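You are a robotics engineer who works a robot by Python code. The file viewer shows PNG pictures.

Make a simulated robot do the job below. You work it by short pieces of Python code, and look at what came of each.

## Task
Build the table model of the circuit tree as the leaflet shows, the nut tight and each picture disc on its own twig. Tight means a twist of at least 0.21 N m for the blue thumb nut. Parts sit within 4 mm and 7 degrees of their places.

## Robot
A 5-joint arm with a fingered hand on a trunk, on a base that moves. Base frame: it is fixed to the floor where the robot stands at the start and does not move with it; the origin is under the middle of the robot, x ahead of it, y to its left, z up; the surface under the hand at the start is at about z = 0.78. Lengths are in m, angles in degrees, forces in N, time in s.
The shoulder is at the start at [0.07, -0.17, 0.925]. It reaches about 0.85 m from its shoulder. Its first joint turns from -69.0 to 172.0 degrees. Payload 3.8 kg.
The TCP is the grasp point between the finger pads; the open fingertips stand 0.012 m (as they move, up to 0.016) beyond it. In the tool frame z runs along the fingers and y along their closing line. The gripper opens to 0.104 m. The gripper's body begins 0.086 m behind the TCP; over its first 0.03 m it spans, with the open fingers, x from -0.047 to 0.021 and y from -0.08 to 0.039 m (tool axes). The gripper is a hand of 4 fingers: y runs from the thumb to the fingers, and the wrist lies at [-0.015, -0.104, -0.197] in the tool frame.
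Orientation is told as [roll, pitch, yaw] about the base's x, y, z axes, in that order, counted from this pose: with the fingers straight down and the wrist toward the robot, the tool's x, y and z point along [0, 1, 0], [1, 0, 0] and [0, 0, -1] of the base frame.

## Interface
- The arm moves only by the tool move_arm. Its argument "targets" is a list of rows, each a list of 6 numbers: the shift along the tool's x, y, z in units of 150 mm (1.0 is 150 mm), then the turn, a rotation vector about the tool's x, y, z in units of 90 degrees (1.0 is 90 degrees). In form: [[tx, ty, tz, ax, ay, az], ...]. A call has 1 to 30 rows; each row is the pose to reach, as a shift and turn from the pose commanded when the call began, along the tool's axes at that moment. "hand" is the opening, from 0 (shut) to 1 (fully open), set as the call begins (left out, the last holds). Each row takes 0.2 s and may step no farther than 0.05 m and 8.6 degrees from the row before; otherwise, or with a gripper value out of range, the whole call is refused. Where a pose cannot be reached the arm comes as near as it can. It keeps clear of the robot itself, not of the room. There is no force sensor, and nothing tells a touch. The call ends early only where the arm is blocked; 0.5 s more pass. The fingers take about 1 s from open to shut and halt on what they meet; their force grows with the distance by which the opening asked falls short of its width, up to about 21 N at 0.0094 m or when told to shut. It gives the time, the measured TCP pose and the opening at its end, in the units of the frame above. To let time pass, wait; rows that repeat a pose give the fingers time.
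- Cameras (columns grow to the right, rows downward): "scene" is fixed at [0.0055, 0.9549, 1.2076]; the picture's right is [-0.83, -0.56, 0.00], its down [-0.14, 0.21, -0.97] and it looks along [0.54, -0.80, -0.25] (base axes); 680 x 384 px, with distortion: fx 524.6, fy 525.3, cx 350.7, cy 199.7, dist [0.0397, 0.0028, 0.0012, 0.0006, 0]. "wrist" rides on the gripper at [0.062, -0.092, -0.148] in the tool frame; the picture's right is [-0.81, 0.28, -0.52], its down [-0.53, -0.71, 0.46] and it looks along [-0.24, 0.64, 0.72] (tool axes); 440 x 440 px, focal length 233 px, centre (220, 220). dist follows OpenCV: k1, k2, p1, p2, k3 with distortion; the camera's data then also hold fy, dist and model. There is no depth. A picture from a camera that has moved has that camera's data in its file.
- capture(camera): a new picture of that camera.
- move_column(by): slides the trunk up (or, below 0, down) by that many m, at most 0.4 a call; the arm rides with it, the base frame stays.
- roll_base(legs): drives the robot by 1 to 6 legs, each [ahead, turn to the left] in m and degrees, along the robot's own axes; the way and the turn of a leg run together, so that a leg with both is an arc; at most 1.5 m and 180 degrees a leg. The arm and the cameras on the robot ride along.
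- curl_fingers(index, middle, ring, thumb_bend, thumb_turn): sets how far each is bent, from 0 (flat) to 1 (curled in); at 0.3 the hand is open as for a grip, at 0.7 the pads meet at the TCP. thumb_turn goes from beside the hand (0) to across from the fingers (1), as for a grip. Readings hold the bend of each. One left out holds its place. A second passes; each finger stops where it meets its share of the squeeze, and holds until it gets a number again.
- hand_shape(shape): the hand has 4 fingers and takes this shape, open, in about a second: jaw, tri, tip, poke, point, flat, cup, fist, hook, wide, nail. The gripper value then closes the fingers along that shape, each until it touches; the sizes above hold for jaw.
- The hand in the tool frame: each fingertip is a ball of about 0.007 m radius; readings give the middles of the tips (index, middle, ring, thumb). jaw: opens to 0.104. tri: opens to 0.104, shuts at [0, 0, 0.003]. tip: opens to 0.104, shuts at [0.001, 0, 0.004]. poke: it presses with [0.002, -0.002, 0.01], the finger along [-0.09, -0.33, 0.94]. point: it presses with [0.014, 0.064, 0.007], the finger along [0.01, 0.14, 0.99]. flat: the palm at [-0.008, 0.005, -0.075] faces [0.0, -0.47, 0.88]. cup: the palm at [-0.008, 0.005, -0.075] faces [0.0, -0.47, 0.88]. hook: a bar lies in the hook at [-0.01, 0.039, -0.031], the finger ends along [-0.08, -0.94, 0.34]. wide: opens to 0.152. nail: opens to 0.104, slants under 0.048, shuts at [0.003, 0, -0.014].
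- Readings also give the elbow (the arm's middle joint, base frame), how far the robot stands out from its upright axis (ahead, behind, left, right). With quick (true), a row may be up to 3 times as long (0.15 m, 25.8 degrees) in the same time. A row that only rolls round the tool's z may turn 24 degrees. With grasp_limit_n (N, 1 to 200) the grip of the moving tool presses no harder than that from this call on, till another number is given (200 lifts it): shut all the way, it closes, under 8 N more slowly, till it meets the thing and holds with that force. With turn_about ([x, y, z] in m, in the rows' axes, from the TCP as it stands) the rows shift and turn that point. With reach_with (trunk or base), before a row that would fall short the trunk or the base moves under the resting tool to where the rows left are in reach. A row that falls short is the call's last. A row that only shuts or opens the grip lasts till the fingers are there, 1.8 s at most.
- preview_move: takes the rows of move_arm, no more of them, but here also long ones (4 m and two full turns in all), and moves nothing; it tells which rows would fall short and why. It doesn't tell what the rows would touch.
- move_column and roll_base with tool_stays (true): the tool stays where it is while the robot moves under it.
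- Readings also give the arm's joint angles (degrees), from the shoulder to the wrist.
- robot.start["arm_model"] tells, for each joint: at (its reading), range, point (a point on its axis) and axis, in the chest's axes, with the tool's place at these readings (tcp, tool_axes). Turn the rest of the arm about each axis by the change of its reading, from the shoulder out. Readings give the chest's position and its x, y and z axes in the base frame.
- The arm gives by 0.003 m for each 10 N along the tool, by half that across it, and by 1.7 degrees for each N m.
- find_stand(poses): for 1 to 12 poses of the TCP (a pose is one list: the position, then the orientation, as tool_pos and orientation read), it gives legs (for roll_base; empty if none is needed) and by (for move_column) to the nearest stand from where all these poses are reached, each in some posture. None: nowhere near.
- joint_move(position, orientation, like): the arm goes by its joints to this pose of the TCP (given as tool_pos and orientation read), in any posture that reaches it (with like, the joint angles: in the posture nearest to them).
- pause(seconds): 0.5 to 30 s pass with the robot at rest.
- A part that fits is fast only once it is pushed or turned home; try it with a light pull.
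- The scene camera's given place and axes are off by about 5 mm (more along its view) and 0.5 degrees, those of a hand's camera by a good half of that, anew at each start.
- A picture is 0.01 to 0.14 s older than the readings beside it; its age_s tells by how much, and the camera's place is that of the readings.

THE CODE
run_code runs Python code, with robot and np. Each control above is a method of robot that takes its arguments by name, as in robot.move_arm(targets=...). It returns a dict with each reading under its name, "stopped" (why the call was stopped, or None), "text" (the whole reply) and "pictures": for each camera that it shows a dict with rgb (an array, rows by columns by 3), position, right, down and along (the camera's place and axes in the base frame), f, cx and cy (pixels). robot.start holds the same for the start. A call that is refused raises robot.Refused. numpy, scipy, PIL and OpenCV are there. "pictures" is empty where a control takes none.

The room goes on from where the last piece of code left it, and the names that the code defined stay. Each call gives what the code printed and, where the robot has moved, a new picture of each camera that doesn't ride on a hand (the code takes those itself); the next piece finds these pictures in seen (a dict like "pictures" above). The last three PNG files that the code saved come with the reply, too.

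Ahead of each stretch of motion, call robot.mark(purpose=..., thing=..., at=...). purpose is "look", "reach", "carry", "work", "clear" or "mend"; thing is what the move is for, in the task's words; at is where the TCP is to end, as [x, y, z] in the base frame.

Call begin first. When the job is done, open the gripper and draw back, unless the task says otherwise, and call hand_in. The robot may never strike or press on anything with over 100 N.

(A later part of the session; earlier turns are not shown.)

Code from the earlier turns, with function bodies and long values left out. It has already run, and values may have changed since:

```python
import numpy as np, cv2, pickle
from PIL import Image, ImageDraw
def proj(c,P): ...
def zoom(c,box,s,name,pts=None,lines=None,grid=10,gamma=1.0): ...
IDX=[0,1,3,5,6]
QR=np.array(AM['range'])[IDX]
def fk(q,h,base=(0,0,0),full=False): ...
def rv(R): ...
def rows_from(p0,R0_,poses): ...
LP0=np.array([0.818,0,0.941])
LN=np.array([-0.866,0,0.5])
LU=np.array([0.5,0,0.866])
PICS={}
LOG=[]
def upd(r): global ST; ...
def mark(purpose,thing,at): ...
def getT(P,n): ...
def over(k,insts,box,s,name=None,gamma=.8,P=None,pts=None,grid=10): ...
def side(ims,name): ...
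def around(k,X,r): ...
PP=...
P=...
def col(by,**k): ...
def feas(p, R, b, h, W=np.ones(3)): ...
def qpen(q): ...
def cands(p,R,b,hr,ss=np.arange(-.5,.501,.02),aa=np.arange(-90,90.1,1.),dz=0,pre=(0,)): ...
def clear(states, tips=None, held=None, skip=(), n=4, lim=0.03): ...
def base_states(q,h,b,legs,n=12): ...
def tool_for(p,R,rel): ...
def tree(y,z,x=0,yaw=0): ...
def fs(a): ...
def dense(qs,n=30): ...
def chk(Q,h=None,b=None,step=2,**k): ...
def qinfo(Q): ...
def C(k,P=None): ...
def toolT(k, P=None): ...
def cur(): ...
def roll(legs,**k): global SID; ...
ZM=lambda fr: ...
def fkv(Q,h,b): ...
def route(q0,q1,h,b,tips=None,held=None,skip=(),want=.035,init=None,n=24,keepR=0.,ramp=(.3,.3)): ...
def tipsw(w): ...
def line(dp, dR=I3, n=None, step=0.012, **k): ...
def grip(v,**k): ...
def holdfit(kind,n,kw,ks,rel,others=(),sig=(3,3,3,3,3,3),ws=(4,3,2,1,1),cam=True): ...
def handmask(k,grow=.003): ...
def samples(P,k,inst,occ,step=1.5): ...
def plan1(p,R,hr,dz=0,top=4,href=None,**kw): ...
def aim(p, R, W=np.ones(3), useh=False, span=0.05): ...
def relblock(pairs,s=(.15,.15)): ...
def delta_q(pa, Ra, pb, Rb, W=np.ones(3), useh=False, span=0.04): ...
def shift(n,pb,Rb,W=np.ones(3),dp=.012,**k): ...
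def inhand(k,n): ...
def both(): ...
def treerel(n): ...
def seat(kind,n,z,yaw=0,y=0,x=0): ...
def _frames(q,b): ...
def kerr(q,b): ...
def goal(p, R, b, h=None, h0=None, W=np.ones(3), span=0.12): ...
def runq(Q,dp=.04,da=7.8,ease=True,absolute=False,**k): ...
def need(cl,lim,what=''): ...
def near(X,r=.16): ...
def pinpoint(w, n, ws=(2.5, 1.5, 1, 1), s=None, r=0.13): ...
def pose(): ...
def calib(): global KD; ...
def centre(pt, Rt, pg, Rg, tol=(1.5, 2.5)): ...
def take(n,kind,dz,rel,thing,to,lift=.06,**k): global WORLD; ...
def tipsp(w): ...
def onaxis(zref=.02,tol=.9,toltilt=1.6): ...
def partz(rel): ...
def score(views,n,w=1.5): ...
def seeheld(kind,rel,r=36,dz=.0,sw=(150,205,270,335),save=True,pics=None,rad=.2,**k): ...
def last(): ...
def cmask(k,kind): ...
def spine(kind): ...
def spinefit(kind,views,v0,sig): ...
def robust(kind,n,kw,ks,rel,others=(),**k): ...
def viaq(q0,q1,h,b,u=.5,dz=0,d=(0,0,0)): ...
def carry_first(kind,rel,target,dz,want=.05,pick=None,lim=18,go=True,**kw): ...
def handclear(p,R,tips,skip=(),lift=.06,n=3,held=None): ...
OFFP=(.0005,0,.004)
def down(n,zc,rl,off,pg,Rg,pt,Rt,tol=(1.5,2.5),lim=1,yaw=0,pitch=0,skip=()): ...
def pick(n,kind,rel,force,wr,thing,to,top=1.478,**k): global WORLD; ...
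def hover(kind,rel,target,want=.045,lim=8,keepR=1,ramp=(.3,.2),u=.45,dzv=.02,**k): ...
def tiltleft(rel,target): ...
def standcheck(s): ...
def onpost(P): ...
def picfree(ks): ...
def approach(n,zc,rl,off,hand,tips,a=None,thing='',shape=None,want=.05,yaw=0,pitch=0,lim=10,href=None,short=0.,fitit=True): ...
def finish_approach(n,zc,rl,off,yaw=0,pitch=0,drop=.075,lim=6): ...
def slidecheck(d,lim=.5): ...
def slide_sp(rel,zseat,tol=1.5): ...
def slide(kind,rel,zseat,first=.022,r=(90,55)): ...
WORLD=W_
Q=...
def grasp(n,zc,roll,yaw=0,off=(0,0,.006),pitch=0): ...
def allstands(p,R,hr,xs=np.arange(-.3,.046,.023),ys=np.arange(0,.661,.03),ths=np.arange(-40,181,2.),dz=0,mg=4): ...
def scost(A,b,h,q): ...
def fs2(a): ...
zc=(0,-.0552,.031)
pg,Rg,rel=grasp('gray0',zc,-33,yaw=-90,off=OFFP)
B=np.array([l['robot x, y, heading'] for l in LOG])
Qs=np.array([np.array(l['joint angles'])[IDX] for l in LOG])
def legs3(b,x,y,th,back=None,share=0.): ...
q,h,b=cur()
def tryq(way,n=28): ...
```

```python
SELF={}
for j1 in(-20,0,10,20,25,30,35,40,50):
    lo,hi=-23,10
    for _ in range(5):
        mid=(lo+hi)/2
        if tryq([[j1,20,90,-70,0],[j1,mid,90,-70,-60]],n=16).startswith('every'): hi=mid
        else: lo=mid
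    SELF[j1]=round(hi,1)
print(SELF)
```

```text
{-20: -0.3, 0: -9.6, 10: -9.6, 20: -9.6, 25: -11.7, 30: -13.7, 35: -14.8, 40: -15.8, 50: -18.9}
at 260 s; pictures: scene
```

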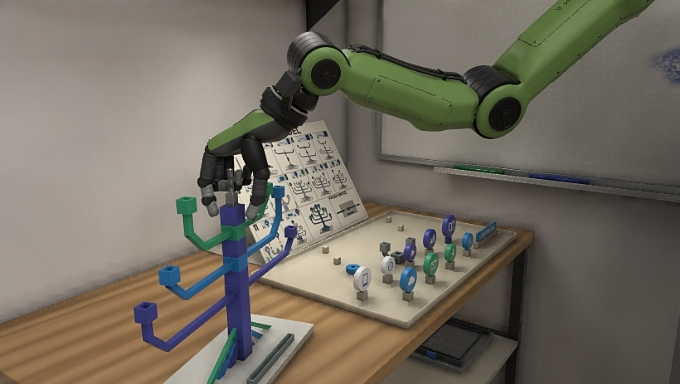

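```python
def selfm(q): return q[...,1]-np.interp(q[...,0],[-66,-20,0,20,30,40,50,70],[5,0,-9.6,-9.6,-13.7,-15.8,-18.9,-23])
def qpen(q):
    mg=np.minimum(q-QR[:,0],QR[:,1]-q); mg[...,2]-=18
    return (np.maximum(0,np.array([14,5,16,14,14])-mg)*.35).sum(-1)+np.maximum(0,q[...,1]-72)*.3+np.maximum(0,4-selfm(q))*1.+(selfm(q)<1)*20+((q[...,3]<-100)&(q[...,4]<-35))*20
RL=-36; ZC=(0,-.0552,.031)
pg,Rg,rel=grasp('gray0',ZC,RL,yaw=-90,off=OFFP)
A=allstands(pg,Rg,(1.35,1.46),xs=[.04],ys=[.06],ths=np.arange(36,48,.5)); [print(fs2(a)) for a in A]
p2,R2=tool_for(*tree(0,.285,yaw=180),rel)
Bc=allstands(p2,R2,(1.3,1.48),xs=[.04],ys=[.05,.06,.07],ths=np.arange(40,60,.25)); [print('  ',fs2(a),selfm(a[7:]).round(1)) for a in Bc[::max(1,len(Bc)//14)]]
```

```text
(0.04 0.06 40) h1.42 q[20, 21, 41, -109, 103]
(0.04 0.06 41) h1.43 q[21, 21, 37, -106, 103]
(0.04 0.06 42) h1.44 q[23, 22, 32, -103, 103]
(0.04 0.06 42) h1.44 q[24, 22, 28, -100, 103]
(0.04 0.06 43) h1.45 q[25, 22, 24, -98, 103]
(0.04 0.06 41) h1.43 q[22, 21, 36, -106, 103]
   (0.04 0.05 52) h1.48 q[26, -13, 88, -66, -66] -0.8
   (0.04 0.05 54) h1.41 q[30, -10, 97, -79, -62] 3.4
   (0.04 0.06 51) h1.46 q[26, -13, 92, -70, -66] -1.3
   (0.04 0.06 54) h1.38 q[32, -11, 101, -84, -62] 3.4
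   (0.04 0.07 50) h1.45 q[25, -14, 94, -72, -67] -2.3
   (0.04 0.07 53) h1.38 q[31, -11, 102, -85, -63] 2.5
   (0.04 0.05 52) h1.46 q[27, -12, 91, -69, -64] 0.4
   (0.04 0.05 54) h1.42 q[29, -10, 96, -76, -62] 3.2
   (0.04 0.05 56) h1.34 q[37, -9, 102, -89, -60] 6.1
   (0.04 0.06 51) h1.46 q[26, -14, 92, -70, -66] -1.6
   (0.04 0.06 53) h1.40 q[30, -12, 99, -80, -63] 2.2
   (0.04 0.06 54) h1.34 q[36, -10, 103, -90, -61] 5.1
   (0.04 0.07 50) h1.46 q[25, -14, 93, -70, -67] -2.7
   (0.04 0.07 52) h1.40 q[29, -12, 101, -81, -64] 1.4
   (0.04 0.07 54) h1.30 q[40, -10, 106, -97, -61] 5.5
at 260 s; pictures: none, as the robot has not moved
```

```python
col(1.478-cur()[1])
pg,Rg,rel=grasp('gray0',ZC,RL,yaw=-90,off=OFFP); mark('reach','grey branch',pg)
q,h,b=cur(); lg=legs3(b,.04,.06,41.5); need(clear(base_states(q,h,b,lg),lim=.08),15,str(np.round(lg,3).tolist())); roll(lg)
w,s=both(); standcheck(s)
zoom(PICS[w],(0,0,440,440),2,'b.png',grid=0)
```

```text
col t 262.1 p [0.5153, 0.4722, 1.1087] o [10.3, -0.7, 16.8] w 0.0414 q [ 35.4  23.2  71.1 -74.   47.3] h 1.4749 base [-0.0984, 0.0108, 68.9] stop None
[[0.0, -49.33], [0.147, 0.0], [0.0, 21.93]] [('index-stand', 34.9, '0/35'), ('thumb-stand', 35.4, '0/35'), ('arm-shelf', 42.1, '6/35'), ('wrist-shelf', 42.1, '6/35')]
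roll t 267.3 p [0.7981, 0.1826, 1.1088] o [10.4, -0.6, -10.9] w 0.0414 q [ 35.5  23.2  71.2 -74.2  47.3] h 1.4745 base [0.0392, 0.0557, 41.2] stop None
stand moved by [-0.07 -0.09  0.    0.    0.    0.03]
at 267 s; pictures: scene, b.png
```

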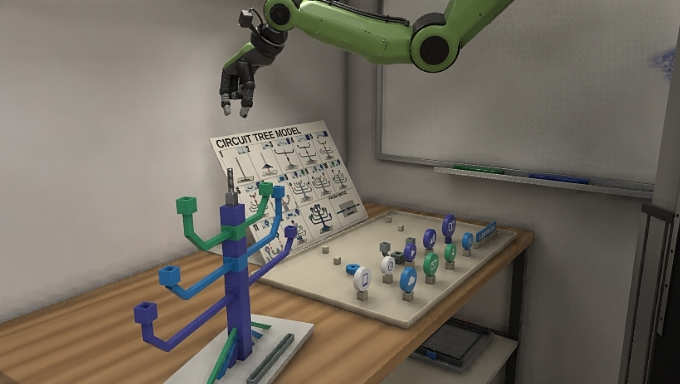

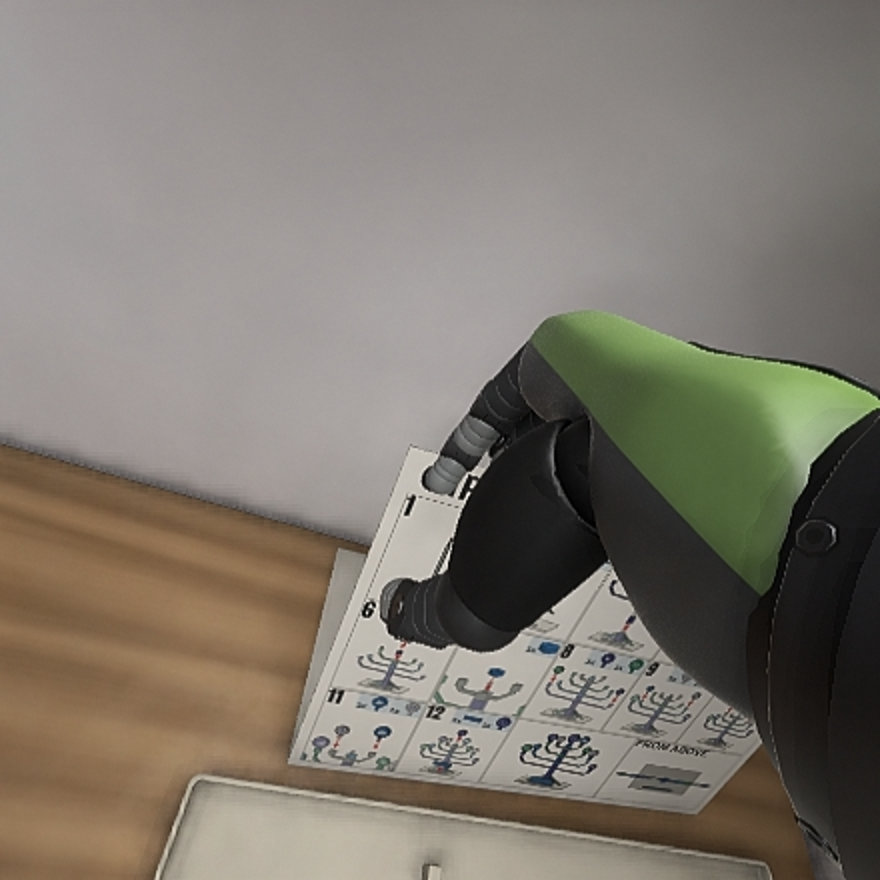

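```python
w,s=last()
c=C(w); 
# rectify onto the leaflet plane
def rectleaf(k,y0,y1,u0,u1,res=.00022,d=None):
    c=C(k); d=PP['leaf.d']/1000 if d is None else d
    ys=np.arange(y0,y1,-res); us=np.arange(u0,u1,-res); Y,U=np.meshgrid(ys,us)
    X=LP0+LN*d+Y[...,None]*np.array([0,1.,0])+U[...,None]*LU; uv=proj(c,X.reshape(-1,3)).reshape(*Y.shape,2).astype(np.float32)
    im=cv2.remap(c['rgb'],uv[...,0],uv[...,1],cv2.INTER_LANCZOS4); return Image.fromarray((255*np.clip(im/190.,0,1)**.9).astype(np.uint8))
rectleaf(w,.2,-.12,.02,-.19).save('a.png')
```

```text
at 267 s; pictures: a.png
```

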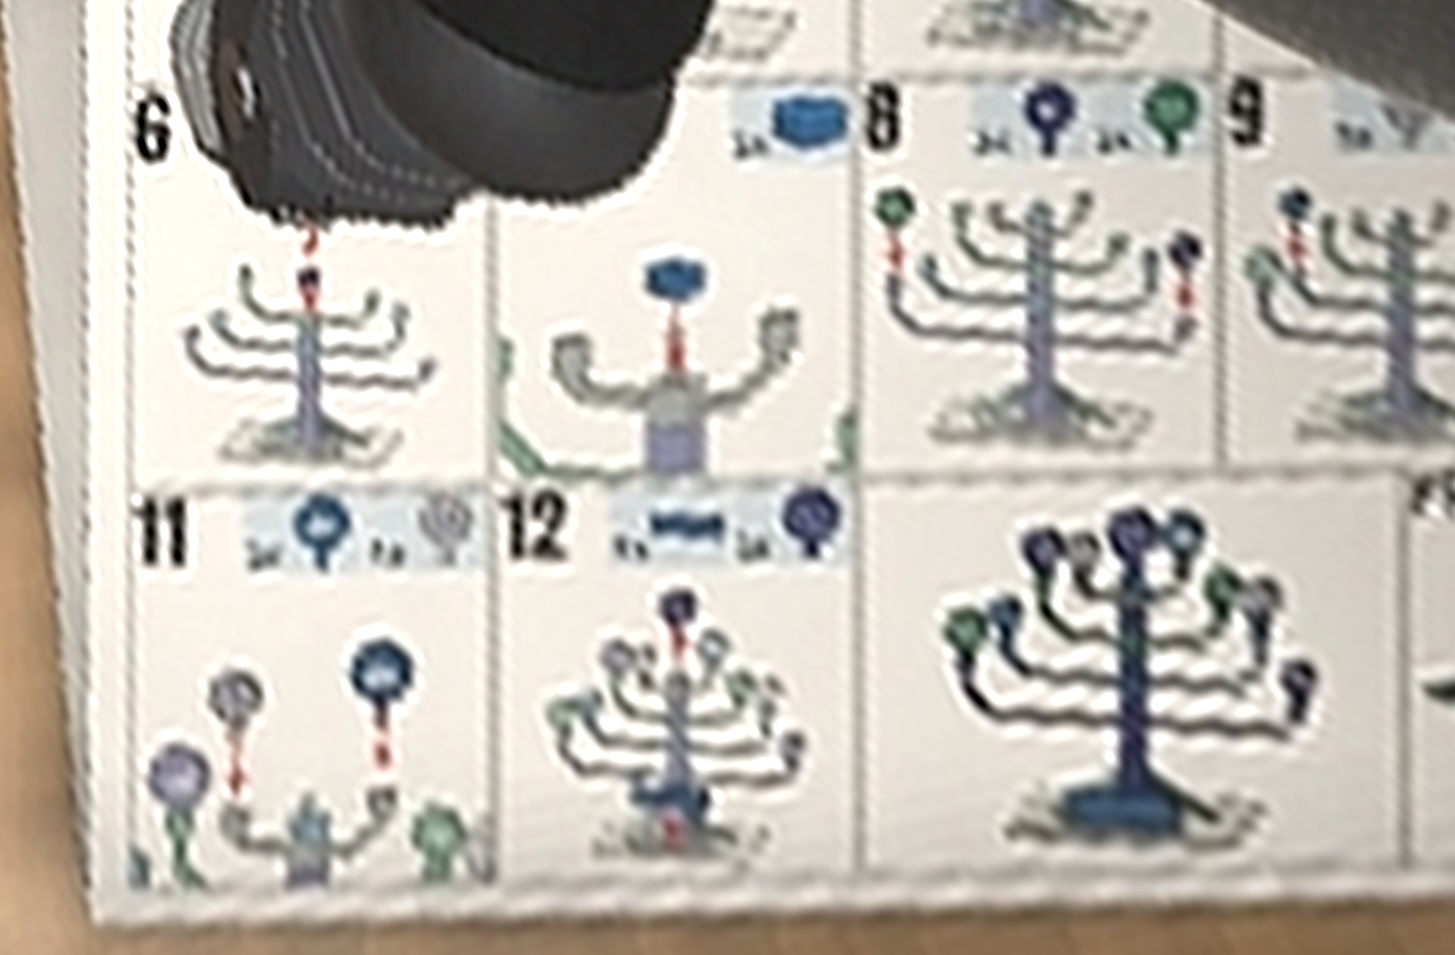

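```python
w,s,vv,pg,Rg,rel,pt,Rt=approach('gray0',ZC,RL,OFFP,.33,tipsp(.034),thing='grey branch',yaw=-90,href=1.43,want=.04)
side([over(w,vv,(100,170,300,370),4),over(s,vv,around(s,pg+[0,0,.02],50),8)],'a.png')
```

```text
goal [  22.    21.6   37.8 -107.9  103.1] 1.42 margin 7 tilt left 0.01 way down 0.054
open [('arm-shelf', 44.6, '0/10'), ('wrist-shelf', 44.6, '0/10')]
margin [88.0, 45.0, 36.0, 7.0, 69.0] jump 1.0 [('index-chart0', 36.1, '59/60'), ('index-gray0', 41.5, '59/60'), ('arm-shelf', 44.6, '0/60'), ('wrist-shelf', 44.6, '0/60')]
arm t 271.0 p [0.5112, -0.0483, 0.8715] o [-36.1, -0.4, -91.3] w 0.035 q [  20.7   21.5   39.7 -108.8  103.3] h 1.4749 base [0.0392, 0.0557, 41.2] stop None
gray0 [511.1   7.1 784.2   0.    0.   -1.4] pic [-1.27 -0.02 -0.58 -0.08 -0.01 -0.1 ]
to go [  0.4   1.7 -53.5] [ 0.4 -0.  -0.1] width 0.035
at 271 s; pictures: scene, a.png
```

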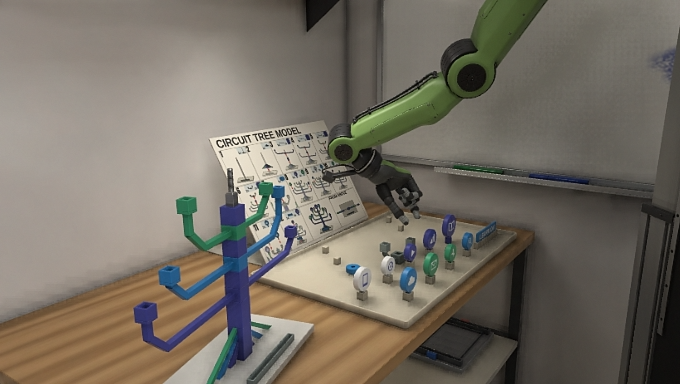

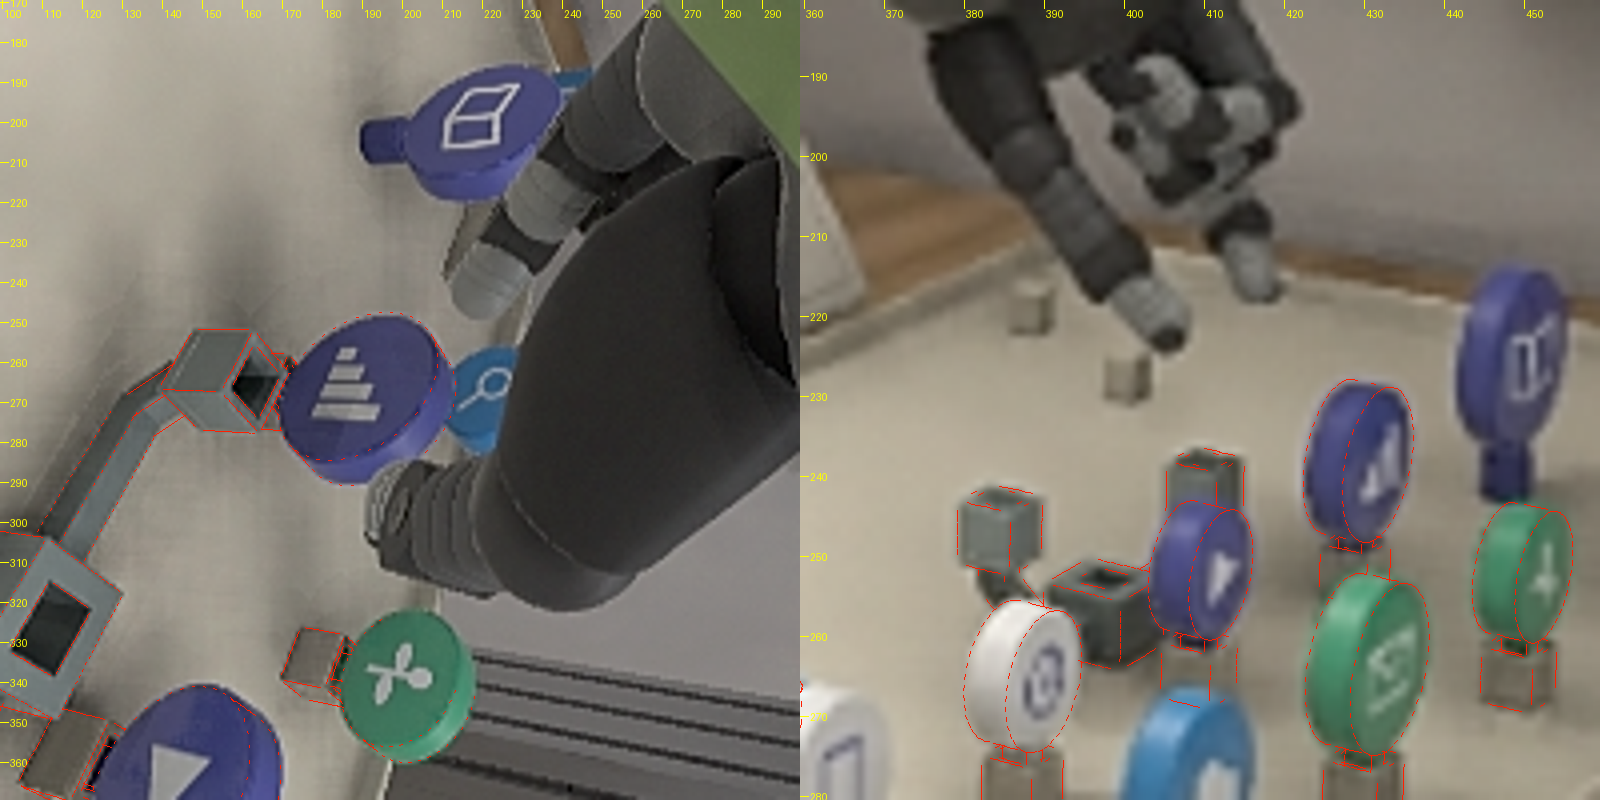

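```python
w,s,vv,rel,e=down('gray0',ZC,RL,OFFP,pg,Rg,pt,Rt,tol=(1.2,2.5),yaw=-90)
print(ST['fingertips'])
zoom(PICS[w],(0,0,440,440),2,'a.png',grid=0)
```

```text
off along x 0.4, along closing 1.7, down 53.5 [ 0.4 -0.  -0.1]
 [('thumb-gray0', 7.6), ('index-gray0', 10.6), ('ring-chart0', 18.5), ('index-chart0', 22.5)]
col t 272.3 p [0.514, -0.0497, 0.8195] o [-36.0, -0.4, -91.2] w 0.035 q [  20.7   21.6   40.1 -109.1  103.2] h 1.4219 base [0.0392, 0.0557, 41.2] stop None
gray0 [510.9   7.3 784.    0.    0.   -1.4] pic [-0.99  0.72  0.19 -0.01  0.02 -0.  ]
left [ 0.1  2.2 -0.8]
[[-0.0003, 0.0247, 0.0042], [-0.0089, -0.004, -0.0467], [-0.025, -0.0069, -0.0553], [-0.0003, -0.0251, 0.0031]]
at 272 s; pictures: scene, b.png, a.png
```

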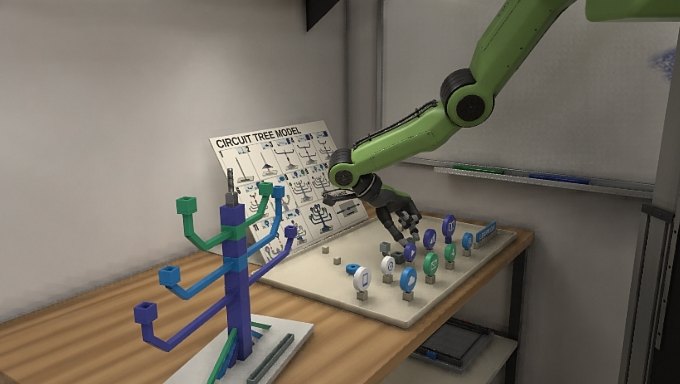

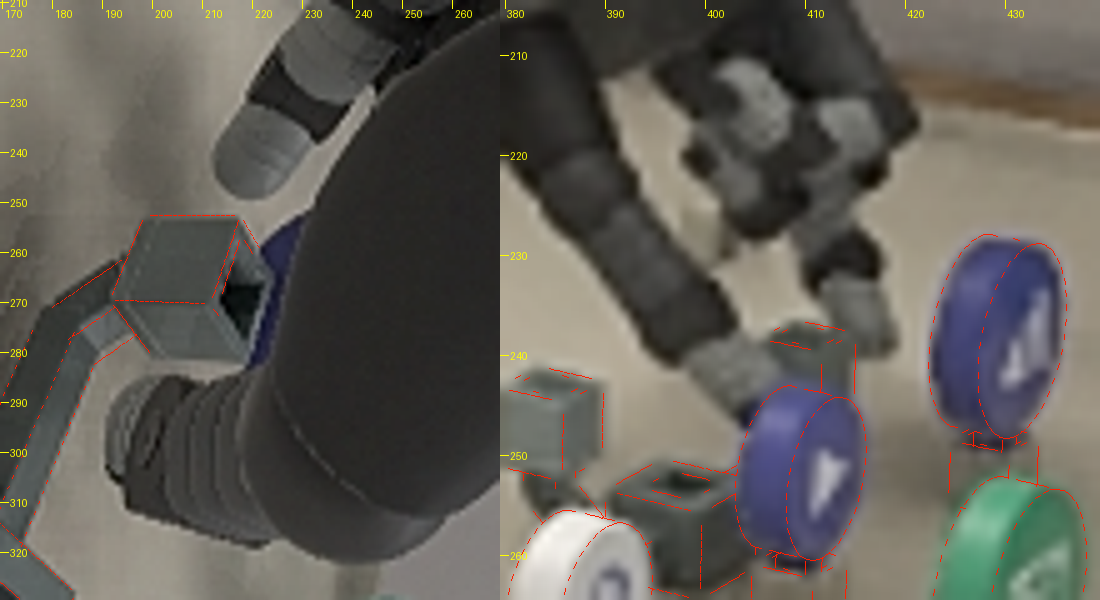

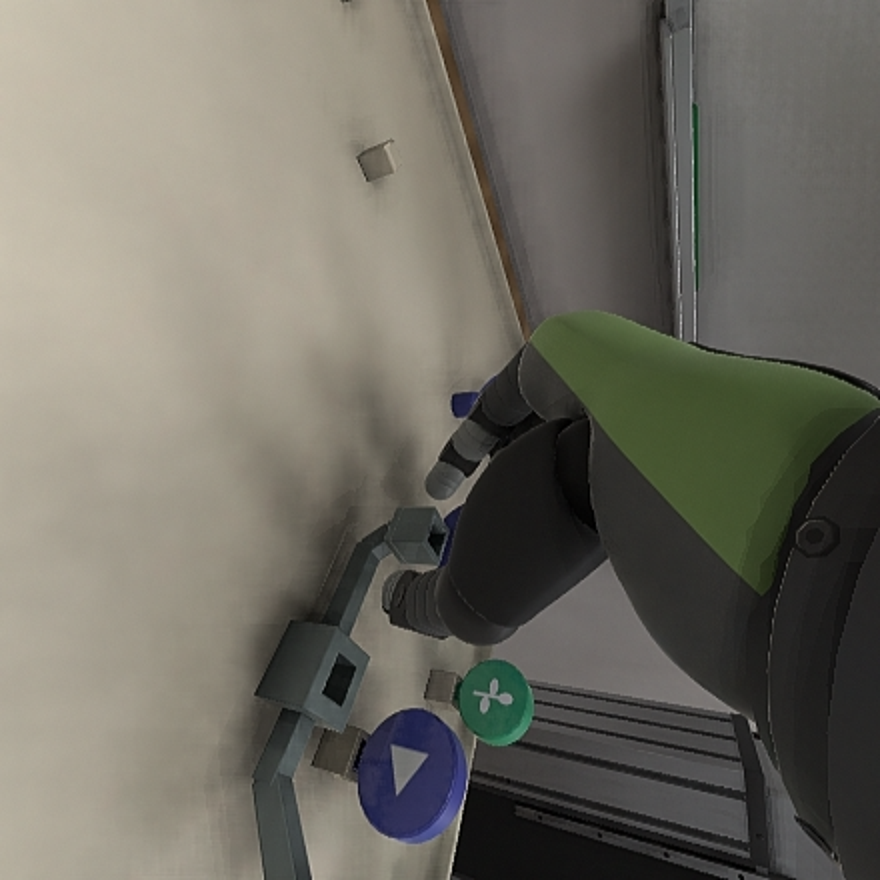

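```python
relG=pick('gray0','gray',rel,9,(.011,.019),'grey branch',tool_for(*tree(0,.2254,yaw=180),rel)[0],top=1.484,sw=(60,220,260,440),r=(45,36),dz=.02)
```

```text
arm t 274.7 p [0.5126, -0.0486, 0.819] o [-36.2, -0.3, -91.3] w 0.0101 q [  20.8   21.5   39.8 -109.   103.3] h 1.4219 base [0.0392, 0.0557, 41.2] stop None
   tips [[0.0002, 0.0101, 0.0041], [-0.0083, -0.0029, -0.0575], [-0.0002, -0.0157, 0.0035]]
Traceback (most recent call last):
  File "code117", line 1, in <module>
    relG=pick('gray0','gray',rel,9,(.011,.019),'grey branch',tool_for(*tree(0,.2254,yaw=180),rel)[0],top=1.484,sw=(60,220,260,440),r=(45,36),dz=.02)
Blocked: grip reads 0.0101
at 275 s; pictures: scene
```

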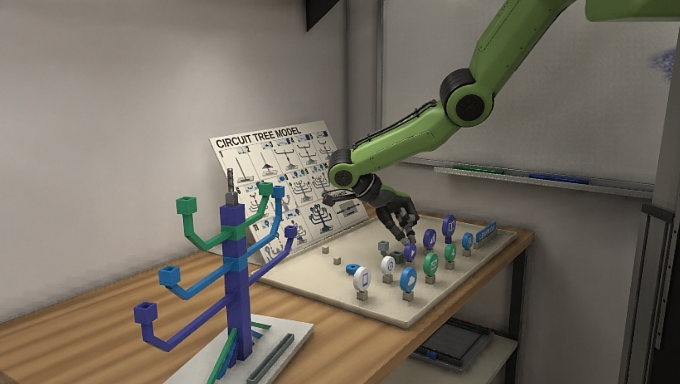

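```python
w,s=both(); vv=pinpoint(w,'gray0')
side([over(w,vv,(150,210,270,340),6),over(s,vv,around(s,pg+[0,0,.01],30),12)],'a.png')
```

```text
gray0 [510.7   9.5 784.3   0.    0.   -1. ] pic [-0.08  1.44  0.29 -0.01  0.08 -0.06]
at 275 s; pictures: a.png
```

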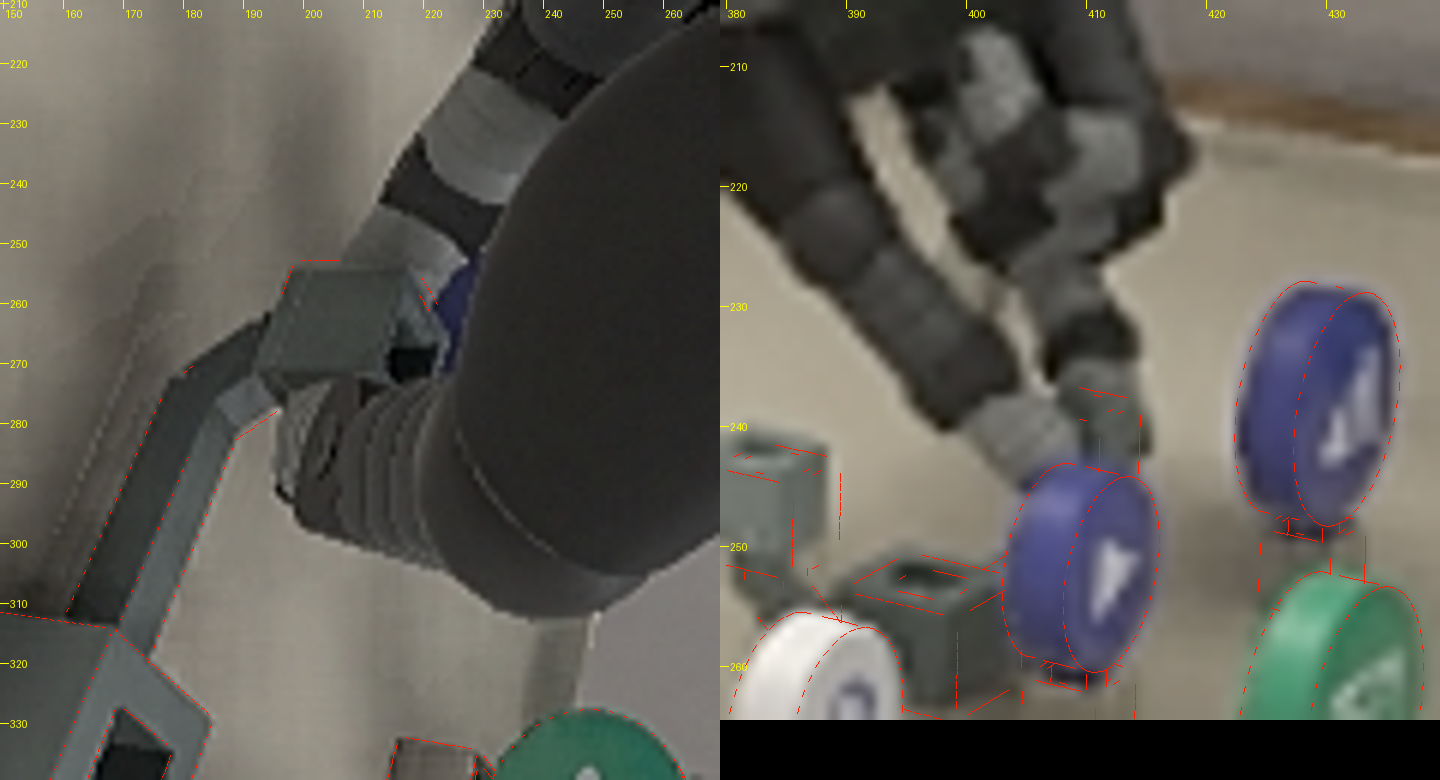

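```python
rel=inhand(w,'gray0'); WORLD=[i for i in WORLD if i[1]!='gray0']
mark('carry','grey branch',tool_for(*tree(0,.2254,yaw=180),rel)[0]); col(1.484-cur()[1]); print(ST['fingertips'])
relG=seeheld('gray',rel,sw=(60,220,260,440),r=(45,36),dz=.02)
```

```text
col t 276.0 p [0.5119, -0.0472, 0.8812] o [-36.2, -0.3, -91.3] w 0.0101 q [  21.    21.6   39.5 -108.8  103.2] h 1.4827 base [0.0392, 0.0557, 41.2] stop None
[[0.0002, 0.0101, 0.0041], [-0.0076, -0.0027, -0.058], [-0.025, -0.0056, -0.0657], [-0.0002, -0.0157, 0.0035]]
held [512.9  10.8 847.4   1.7   0.9  -2.9] score 0.54 tries 10 sd [0.2, 0.1, 0.2, 0.2, 0.4, 0.2] change in hand [-0.2 -0.6  0.1] [ 1.7  0.9 -2.1]
at 276 s; pictures: scene, a.png
```

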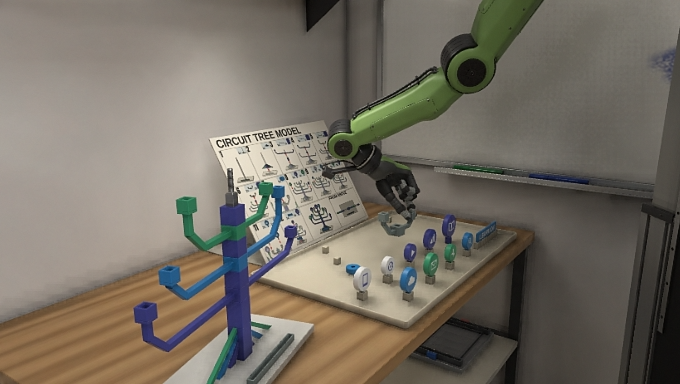

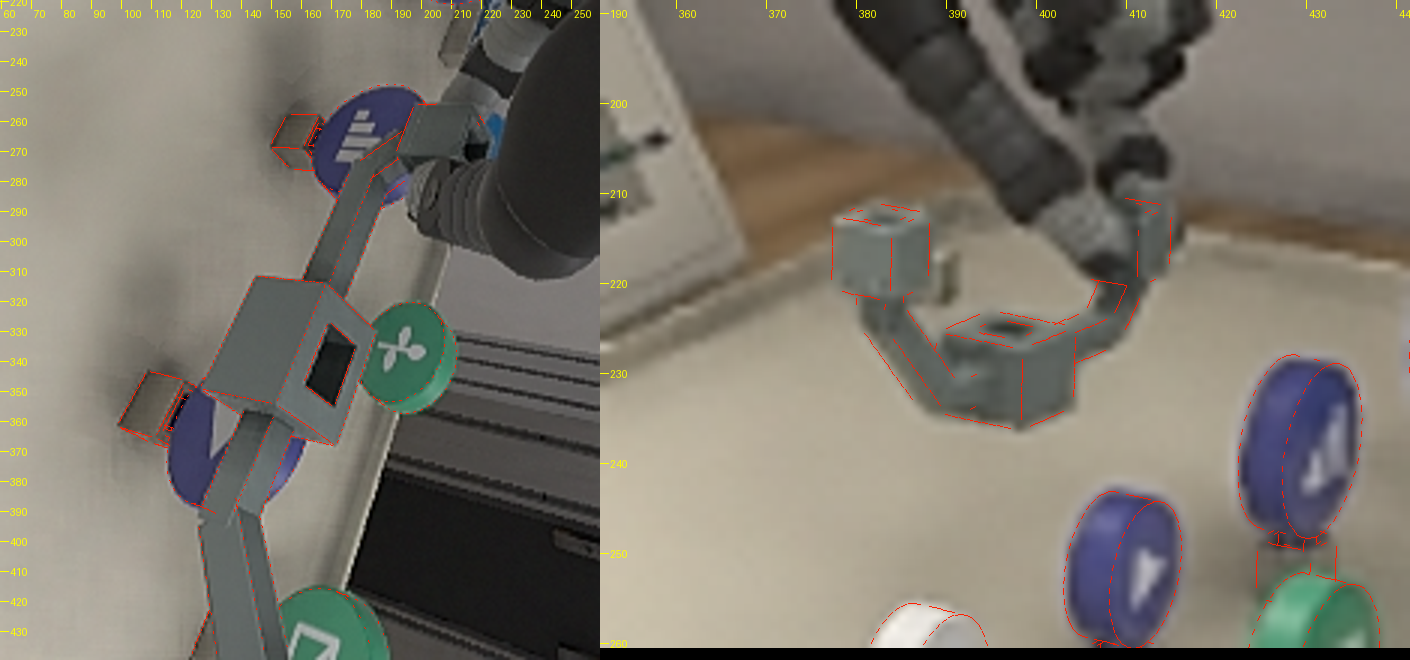

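```python
calib(); q,h,b=cur(); held=('gray',)+relG; tg=tree(0,.29,yaw=180); pp_,Rp_=tool_for(*tg,relG)
Cn=cands(pp_,Rp_,b,(1.3,1.48),ss=np.array([0.]),aa=np.arange(0,25,.25))
for a in Cn[::2]: print(fs(a),selfm(a[7:]).round(1))
```

```text
leg 0/0.00/3 at (0.04 0.06 44) h1.44 q[29, -21, 88, -71, -71] -7.4
leg 0/0.00/4 at (0.04 0.06 45) h1.43 q[30, -20, 89, -72, -71] -6.8
leg 0/0.00/4 at (0.04 0.06 45) h1.43 q[30, -20, 90, -73, -70] -6.3
leg 0/0.00/5 at (0.04 0.06 46) h1.42 q[31, -20, 91, -75, -70] -5.7
leg 0/0.00/5 at (0.04 0.06 46) h1.41 q[32, -19, 93, -77, -69] -5.1
leg 0/0.00/6 at (0.04 0.06 47) h1.40 q[32, -19, 94, -78, -68] -4.5
leg 0/0.00/6 at (0.04 0.06 47) h1.39 q[33, -18, 95, -80, -68] -3.8
leg 0/0.00/7 at (0.04 0.06 48) h1.37 q[35, -18, 96, -82, -67] -3.1
leg 0/0.00/7 at (0.04 0.06 48) h1.36 q[36, -17, 97, -85, -66] -2.3
leg 0/0.00/8 at (0.04 0.06 49) h1.34 q[38, -17, 98, -88, -65] -1.3
leg 0/0.00/8 at (0.04 0.06 49) h1.30 q[42, -16, 99, -93, -63] 0.2
leg 0/0.00/4 at (0.04 0.06 45) h1.44 q[29, -21, 88, -71, -71] -7.1
leg 0/0.00/4 at (0.04 0.06 45) h1.42 q[31, -20, 91, -74, -70] -6.3
leg 0/0.00/5 at (0.04 0.06 46) h1.42 q[31, -20, 91, -74, -70] -5.7
leg 0/0.00/5 at (0.04 0.06 46) h1.40 q[32, -19, 93, -78, -69] -5.1
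leg 0/0.00/6 at (0.04 0.06 47) h1.40 q[32, -19, 93, -78, -68] -4.5
leg 0/0.00/6 at (0.04 0.06 47) h1.38 q[34, -18, 95, -81, -67] -3.8
leg 0/0.00/7 at (0.04 0.06 48) h1.36 q[36, -18, 97, -84, -66] -3.0
leg 0/0.00/7 at (0.04 0.06 48) h1.36 q[36, -18, 97, -84, -66] -2.7
leg 0/0.00/8 at (0.04 0.06 49) h1.34 q[38, -17, 98, -87, -65] -1.7
leg 0/0.00/8 at (0.04 0.06 49) h1.32 q[40, -17, 99, -90, -64] -1.0
leg 0/0.00/8 at (0.04 0.06 49) h1.30 q[43, -17, 99, -93, -63] 0.0
leg 0/0.00/8 at (0.04 0.06 49) h1.34 q[38, -16, 98, -88, -65] -1.1
leg 0/0.00/8 at (0.04 0.06 49) h1.32 q[40, -16, 99, -91, -64] -0.3
at 276 s; pictures: none, as the robot has not moved
```

```python
Cn=cands(pp_,Rp_,b,(1.24,1.48),ss=np.arange(-.1,.02,.005),aa=np.arange(0,35,.25)); k=selfm(Cn[:,7:])>1; print(len(Cn),k.sum())
Ck=Cn[k]; 
for a in Ck[np.argsort(-Ck[:,6])][:12]: print(fs(a),selfm(a[7:]).round(1))
A=allstands(pp_,Rp_,(1.24,1.48),xs=np.arange(-.1,.051,.01),ys=np.arange(-.005,.2,.01),ths=np.arange(30,80,.5),dz=-.05); k=selfm(A[:,7:])>2; A=A[k]; print(len(A))
for a in A[np.argsort(-A[:,6])][:10]: print(fs2(a),selfm(a[7:]).round(1))
for th in(50,52,54,56):
  for hh in(1.30,1.36,1.42):
    qq,R1,m,er=feas(pp_,Rp_,(b[0],b[1],th),hh); print(th,hh,qq.round(),selfm(qq).round(1),(getT(PP,'stand')[1].T@np.degrees(rv(R1@Rp_.T))).round(2))
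```

```text
495 51
leg 0/-0.01/8 at (0.03 0.05 49) h1.28 q[47, -17, 96, -94, -63] 1.3
leg 0/-0.00/8 at (0.04 0.05 49) h1.28 q[46, -17, 98, -95, -63] 1.0
leg 0/-0.01/7 at (0.03 0.05 48) h1.28 q[47, -17, 94, -93, -63] 1.2
leg 0/0.01/9 at (0.04 0.06 50) h1.28 q[45, -16, 101, -97, -62] 1.3
leg 0/0.00/8 at (0.04 0.06 50) h1.28 q[45, -16, 100, -96, -62] 1.5
leg 0/0.00/9 at (0.04 0.06 50) h1.28 q[45, -16, 100, -96, -62] 1.8
leg 0/0.00/8 at (0.04 0.06 49) h1.28 q[45, -16, 99, -96, -63] 1.1
leg 0/-0.00/8 at (0.04 0.05 49) h1.28 q[46, -16, 98, -95, -63] 1.4
leg 0/0.01/9 at (0.04 0.06 50) h1.28 q[45, -16, 101, -97, -62] 1.6
leg 0/0.01/9 at (0.04 0.06 50) h1.28 q[45, -15, 102, -97, -62] 2.0
leg 0/-0.01/7 at (0.03 0.05 48) h1.26 q[49, -17, 96, -96, -62] 1.5
leg 0/-0.02/6 at (0.02 0.04 47) h1.26 q[51, -18, 90, -93, -63] 1.2
245
(-0.01 0.20 78) h1.48 q[-39, 86, 120, -36, 42] 83.6
(-0.00 0.18 80) h1.48 q[-39, 85, 121, -38, 43] 82.8
(0.05 -0.01 55) h1.44 q[34, -12, 83, -68, -61] 2.3
(0.05 -0.01 55) h1.43 q[35, -12, 84, -69, -61] 2.3
(0.05 -0.01 55) h1.42 q[35, -12, 85, -71, -61] 2.3
(0.05 -0.01 56) h1.42 q[35, -12, 86, -71, -60] 2.9
(0.05 -0.01 56) h1.41 q[35, -12, 86, -72, -60] 2.9
(0.04 -0.01 54) h1.40 q[38, -13, 84, -73, -61] 2.2
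(0.05 -0.01 56) h1.40 q[37, -12, 87, -74, -60] 3.0
(0.05 0.01 55) h1.40 q[36, -12, 89, -75, -61] 2.6
50 1.3 [ 43. -16. 100. -93. -63.] 1.0 [-0.11 -0.09 -0.15]
50 1.36 [ 36. -16.  98. -85. -65.] -0.7 [-0.34 -0.26 -0.45]
50 1.42 [ 30. -15.  94. -76. -66.] -1.5 [-0.8  -0.54 -0.99]
52 1.3 [ 42. -13. 101. -94. -62.] 3.2 [-0.53 -0.48 -0.76]
52 1.36 [ 35. -13. 100. -86. -63.] 1.6 [-0.76 -0.61 -1.02]
52 1.42 [ 29. -13.  96. -76. -64.] 0.5 [-1.17 -0.84 -1.49]
54 1.3 [ 42. -11. 103. -95. -60.] 5.5 [-0.97 -0.89 -1.39]
54 1.36 [ 35. -11. 101. -87. -61.] 3.8 [-1.18 -0.99 -1.62]
54 1.42 [ 29. -11.  98. -77. -62.] 2.6 [-1.52 -1.18 -2.02]
56 1.3 [ 41.  -8. 105. -96. -59.] 7.8 [-1.41 -1.32 -2.05]
56 1.36 [ 34.  -8. 103. -87. -60.] 6.2 [-1.58 -1.4  -2.24]
56 1.42 [ 28.  -8.  99. -78. -60.] 4.7 [-1.85 -1.55 -2.56]
at 276 s; pictures: none, as the robot has not moved
```

```python
q,h,b=cur(); lg=[(0,51.8-b[2])]; need(clear(base_states(q,h,b,lg),held=held,lim=.05),6,'base')
b1=np.array([b[0],b[1],51.8]); qp,_,m,er=goal(pp_,Rp_,b1,1.30); print(qp.round(1),er,selfm(qp))
Q=route(q,qp,h,b1,held=held,want=.045,keepR=1,ramp=(.15,.2),init=[np.zeros(15),viaq(q,qp,h,b1,.3,.03)]); print(qinfo(Q),selfm(np.array(Q)).min(),chk(Q,b=b1,held=held,lim=.08,step=1))
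print([ (fk(x,h,b1)[0].round(2).tolist(), round(np.degrees(np.arccos((fk(x,h,b1)[1]@relG[1])[2,2])))) for x in Q[::8]])
print(clear([(qp,hh,b1) for hh in np.arange(1.48,1.24,-.01)],held=held,skip=['stand'],lim=.08))
P=[fk(x,h,b) for x in [q]+Q]; print(robot.preview_move(targets=rows_from(*P[0],P[2::2]))['text'][:200])
```

```text
base [('held-clock0', 20.4, '11/11'), ('held-play0', 24.1, '1/11'), ('held-chart0', 34.0, '0/11'), ('index-chart0', 40.1, '0/11')]
[ 42.5 -13.4 101.  -94.  -61.6] 1.055315132842886 3.152195556841896
Traceback (most recent call last):
  File "code122", line 3, in <module>
    Q=route(q,qp,h,b1,held=held,want=.045,keepR=1,ramp=(.15,.2),init=[np.zeros(15),viaq(q,qp,h,b1,.3,.03)]); print(qinfo(Q),selfm(np.array(Q)).min(),chk(Q,b=b1,held=held,lim=.08,step=1))
ValueError: cannot reshape array of size 5 into shape (3,5)
at 276 s; pictures: none, as the robot has not moved
```

```python
Q=route(q,qp,h,b1,held=held,want=.045,keepR=1,ramp=(.15,.2)); print(qinfo(Q),selfm(np.array(Q)).min(),chk(Q,b=b1,held=held,lim=.08,step=1))
print([ (fk(x,h,b1)[0].round(2).tolist(), round(np.degrees(np.arccos((fk(x,h,b1)[1]@relG[1])[2,2])))) for x in Q[::8]])
print(clear([(qp,hh,b1) for hh in np.arange(1.48,1.24,-.01)],held=held,skip=['stand'],lim=.08))
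P=[fk(x,h,b) for x in [q]+Q]; print(robot.preview_move(targets=rows_from(*P[0],P[2::2]))['text'][:200])
```

```text
margin [84.0, 10.0, 36.0, 5.0, 72.0] jump 3.2 3.0225344672367864 [('held-clock0', 26.5, '0/60'), ('ring-shelf', 44.1, '59/60'), ('index-blueT', 44.2, '26/60'), ('wrist-shelf', 44.7, '36/60')]
[([0.53, 0.05, 0.88], 4), ([0.56, 0.13, 0.93], 22), ([0.55, 0.2, 0.98], 34), ([0.53, 0.26, 1.04], 39), ([0.51, 0.32, 1.09], 36), ([0.5, 0.39, 1.15], 28), ([0.5, 0.45, 1.2], 17), ([0.5, 0.51, 1.27], 4)]
[('held-sBT', 15.4, '23/23'), ('index-greenT', 16.0, '23/23'), ('held-greenT', 24.8, '23/23'), ('middle-greenT', 35.7, '23/23')]
would fall short: row 28 (row 28: the arm can't take that pose from this posture; short by 0.022 m and 356.0 degrees; another posture of the arm reaches the last pose; with reach_with the robot looks
at 276 s; pictures: scene
```

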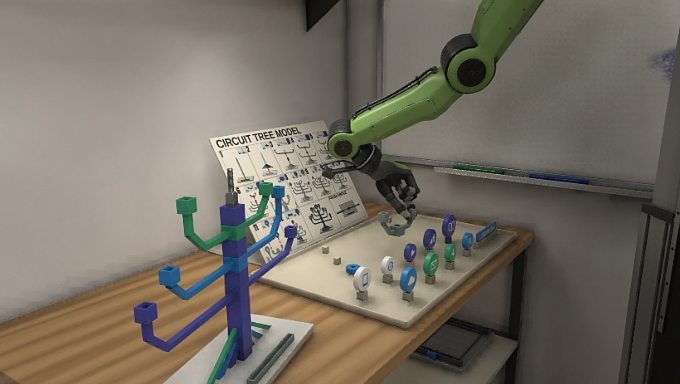

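```python
def rows_from(p0,R0_,poses):
    out=[]; prev=np.zeros(3)
    for p,R in poses:
        r=rv(R0_.T@R); n=np.linalg.norm(r)
        if n>1e-6:
            r2=r*(1-2*np.pi/n)
            if np.linalg.norm(r2-prev)<np.linalg.norm(r-prev): r=r2
        prev=r; out.append(np.r_[R0_.T@(p-p0)/0.15,np.degrees(r)/90].tolist())
    return out
t=robot.preview_move(targets=rows_from(*P[0],P[2::2]))['text']; print(t[:100]); assert t.startswith('every')
roll(lg); q,h,b=cur(); qp,_,m,er=goal(pp_,Rp_,b,1.30); print(qp.round(1),er,selfm(qp)); assert selfm(qp)>1.5
Q=route(q,qp,h,b,held=held,want=.045,keepR=1,ramp=(.15,.2)); need(chk(Q,held=held,lim=.08,step=1),15,qinfo(Q)); runq(Q,absolute=True,da=7.5)
relG=seeheld('gray',relG,sw=(60,220,260,440),r=(45,36),dz=.02)
```

```text
every row is in reach
fingertips at the last pose, as now bent (base frame): [[0.577, 0.445, 1.3], [
roll t 277.6 p [0.5249, 0.0398, 0.8807] o [-36.1, -0.3, -80.9] w 0.0101 q [  20.9   21.6   39.7 -108.9  103.2] h 1.4824 base [0.0331, 0.0543, 51.4] stop None
[ 43.1 -13.3  99.5 -93.3 -61.7] 1.438388248256471 3.4444244334369394
margin [86.0, 10.0, 39.0, 5.0, 72.0] jump 3.0 [('held-clock0', 22.6, '0/60'), ('ring-shelf', 44.4, '59/60'), ('wrist-shelf', 44.6, '37/60'), ('arm-shelf', 44.6, '37/60')]
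arm t 283.6 p [0.4981, 0.5283, 1.3051] o [-35.7, -1.8, 105.8] w 0.0085 q [ 42.9 -13.6 100.4 -93.8 -61.4] h 1.483 base [0.0331, 0.0543, 51.4] stop None
held [ 516.3  474.6 1267.7   -1.7    1.2 -166.3] score 0.57 tries 10 sd [0.2, 0.1, 0.2, 0.2, 0.3, 0.2] change in hand [1.6 1.  1.9] [-2.   0.9 -0.3]
   on tree [  2.27   1.52 473.95  -1.73   1.17 178.58]
at 284 s; pictures: scene, a.png
```

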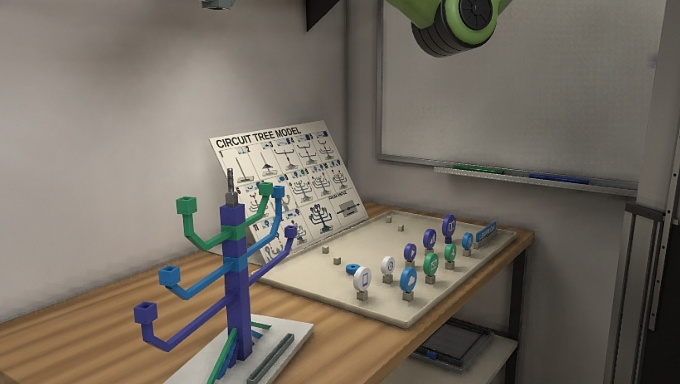

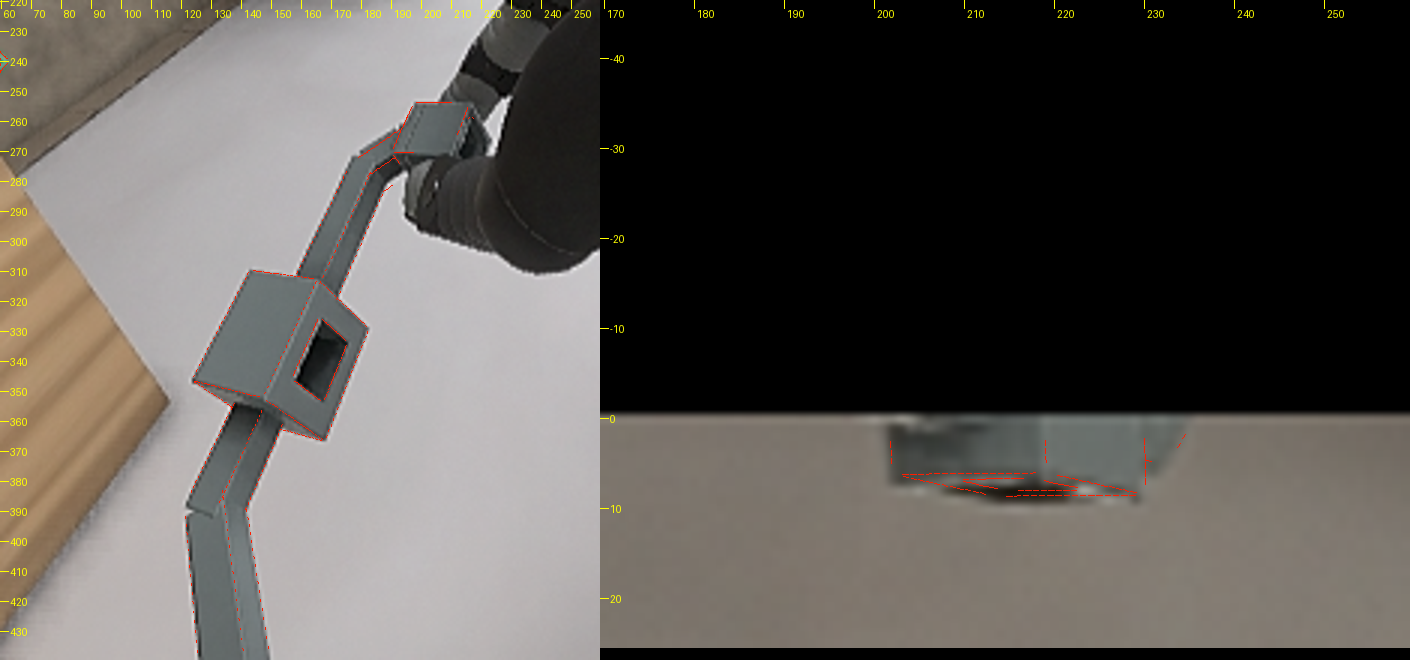

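```python
print(ST['fingertips']); q,h,b=cur(); held=('gray',)+relG
need(clear([(q,hh,b) for hh in np.linspace(h,h-.186,12)],held=held,lim=.05),5)
col(-.186); print(ST['fingertips'])
relG=seeheld('gray',relG,sw=(60,220,260,440),r=(50,36),dz=.0)
w,s=last(); 
X=toolT(w)[0]+np.array(ST['fingertips'])@toolT(w)[1].T; a,A=getT(PP,'held'); print('tips in part frame',((X-a)@A*1000).round(1)[[0,3]])
```

```text
[[0.0002, 0.0101, 0.0041], [-0.0076, -0.0026, -0.0588], [-0.0251, -0.0045, -0.0658], [0.0011, -0.0163, 0.003]]
 [('held-stand', 10.8, '11/11'), ('ring-shelf', 45.3, '0/11'), ('palm-shelf', 49.8, '0/11')]
col t 286.4 p [0.4989, 0.5301, 1.1199] o [-35.7, -1.8, 105.8] w 0.0086 q [ 42.9 -13.6 100.3 -93.7 -61.5] h 1.2972 base [0.0331, 0.0543, 51.4] stop None
[[0.0002, 0.0101, 0.0041], [-0.0076, -0.0026, -0.0588], [-0.0251, -0.0045, -0.0658], [-0.0003, -0.0162, 0.0029]]
held [ 516.6  475.6 1083.    -1.3   -0.8 -164.6] score 0.60 tries 10 sd [0.1, 0.1, 0.1, 0.1, 0.3, 0.1] change in hand [-1.3 -0.5 -0.8] [ 0.4 -2.1  1.6]
   on tree [   2.79    2.35  289.22   -1.29   -0.82 -179.7 ]
tips in part frame [[  0.4 -68.4  32.2]
 [  0.5 -42.1  33.2]]
at 286 s; pictures: scene, a.png
```

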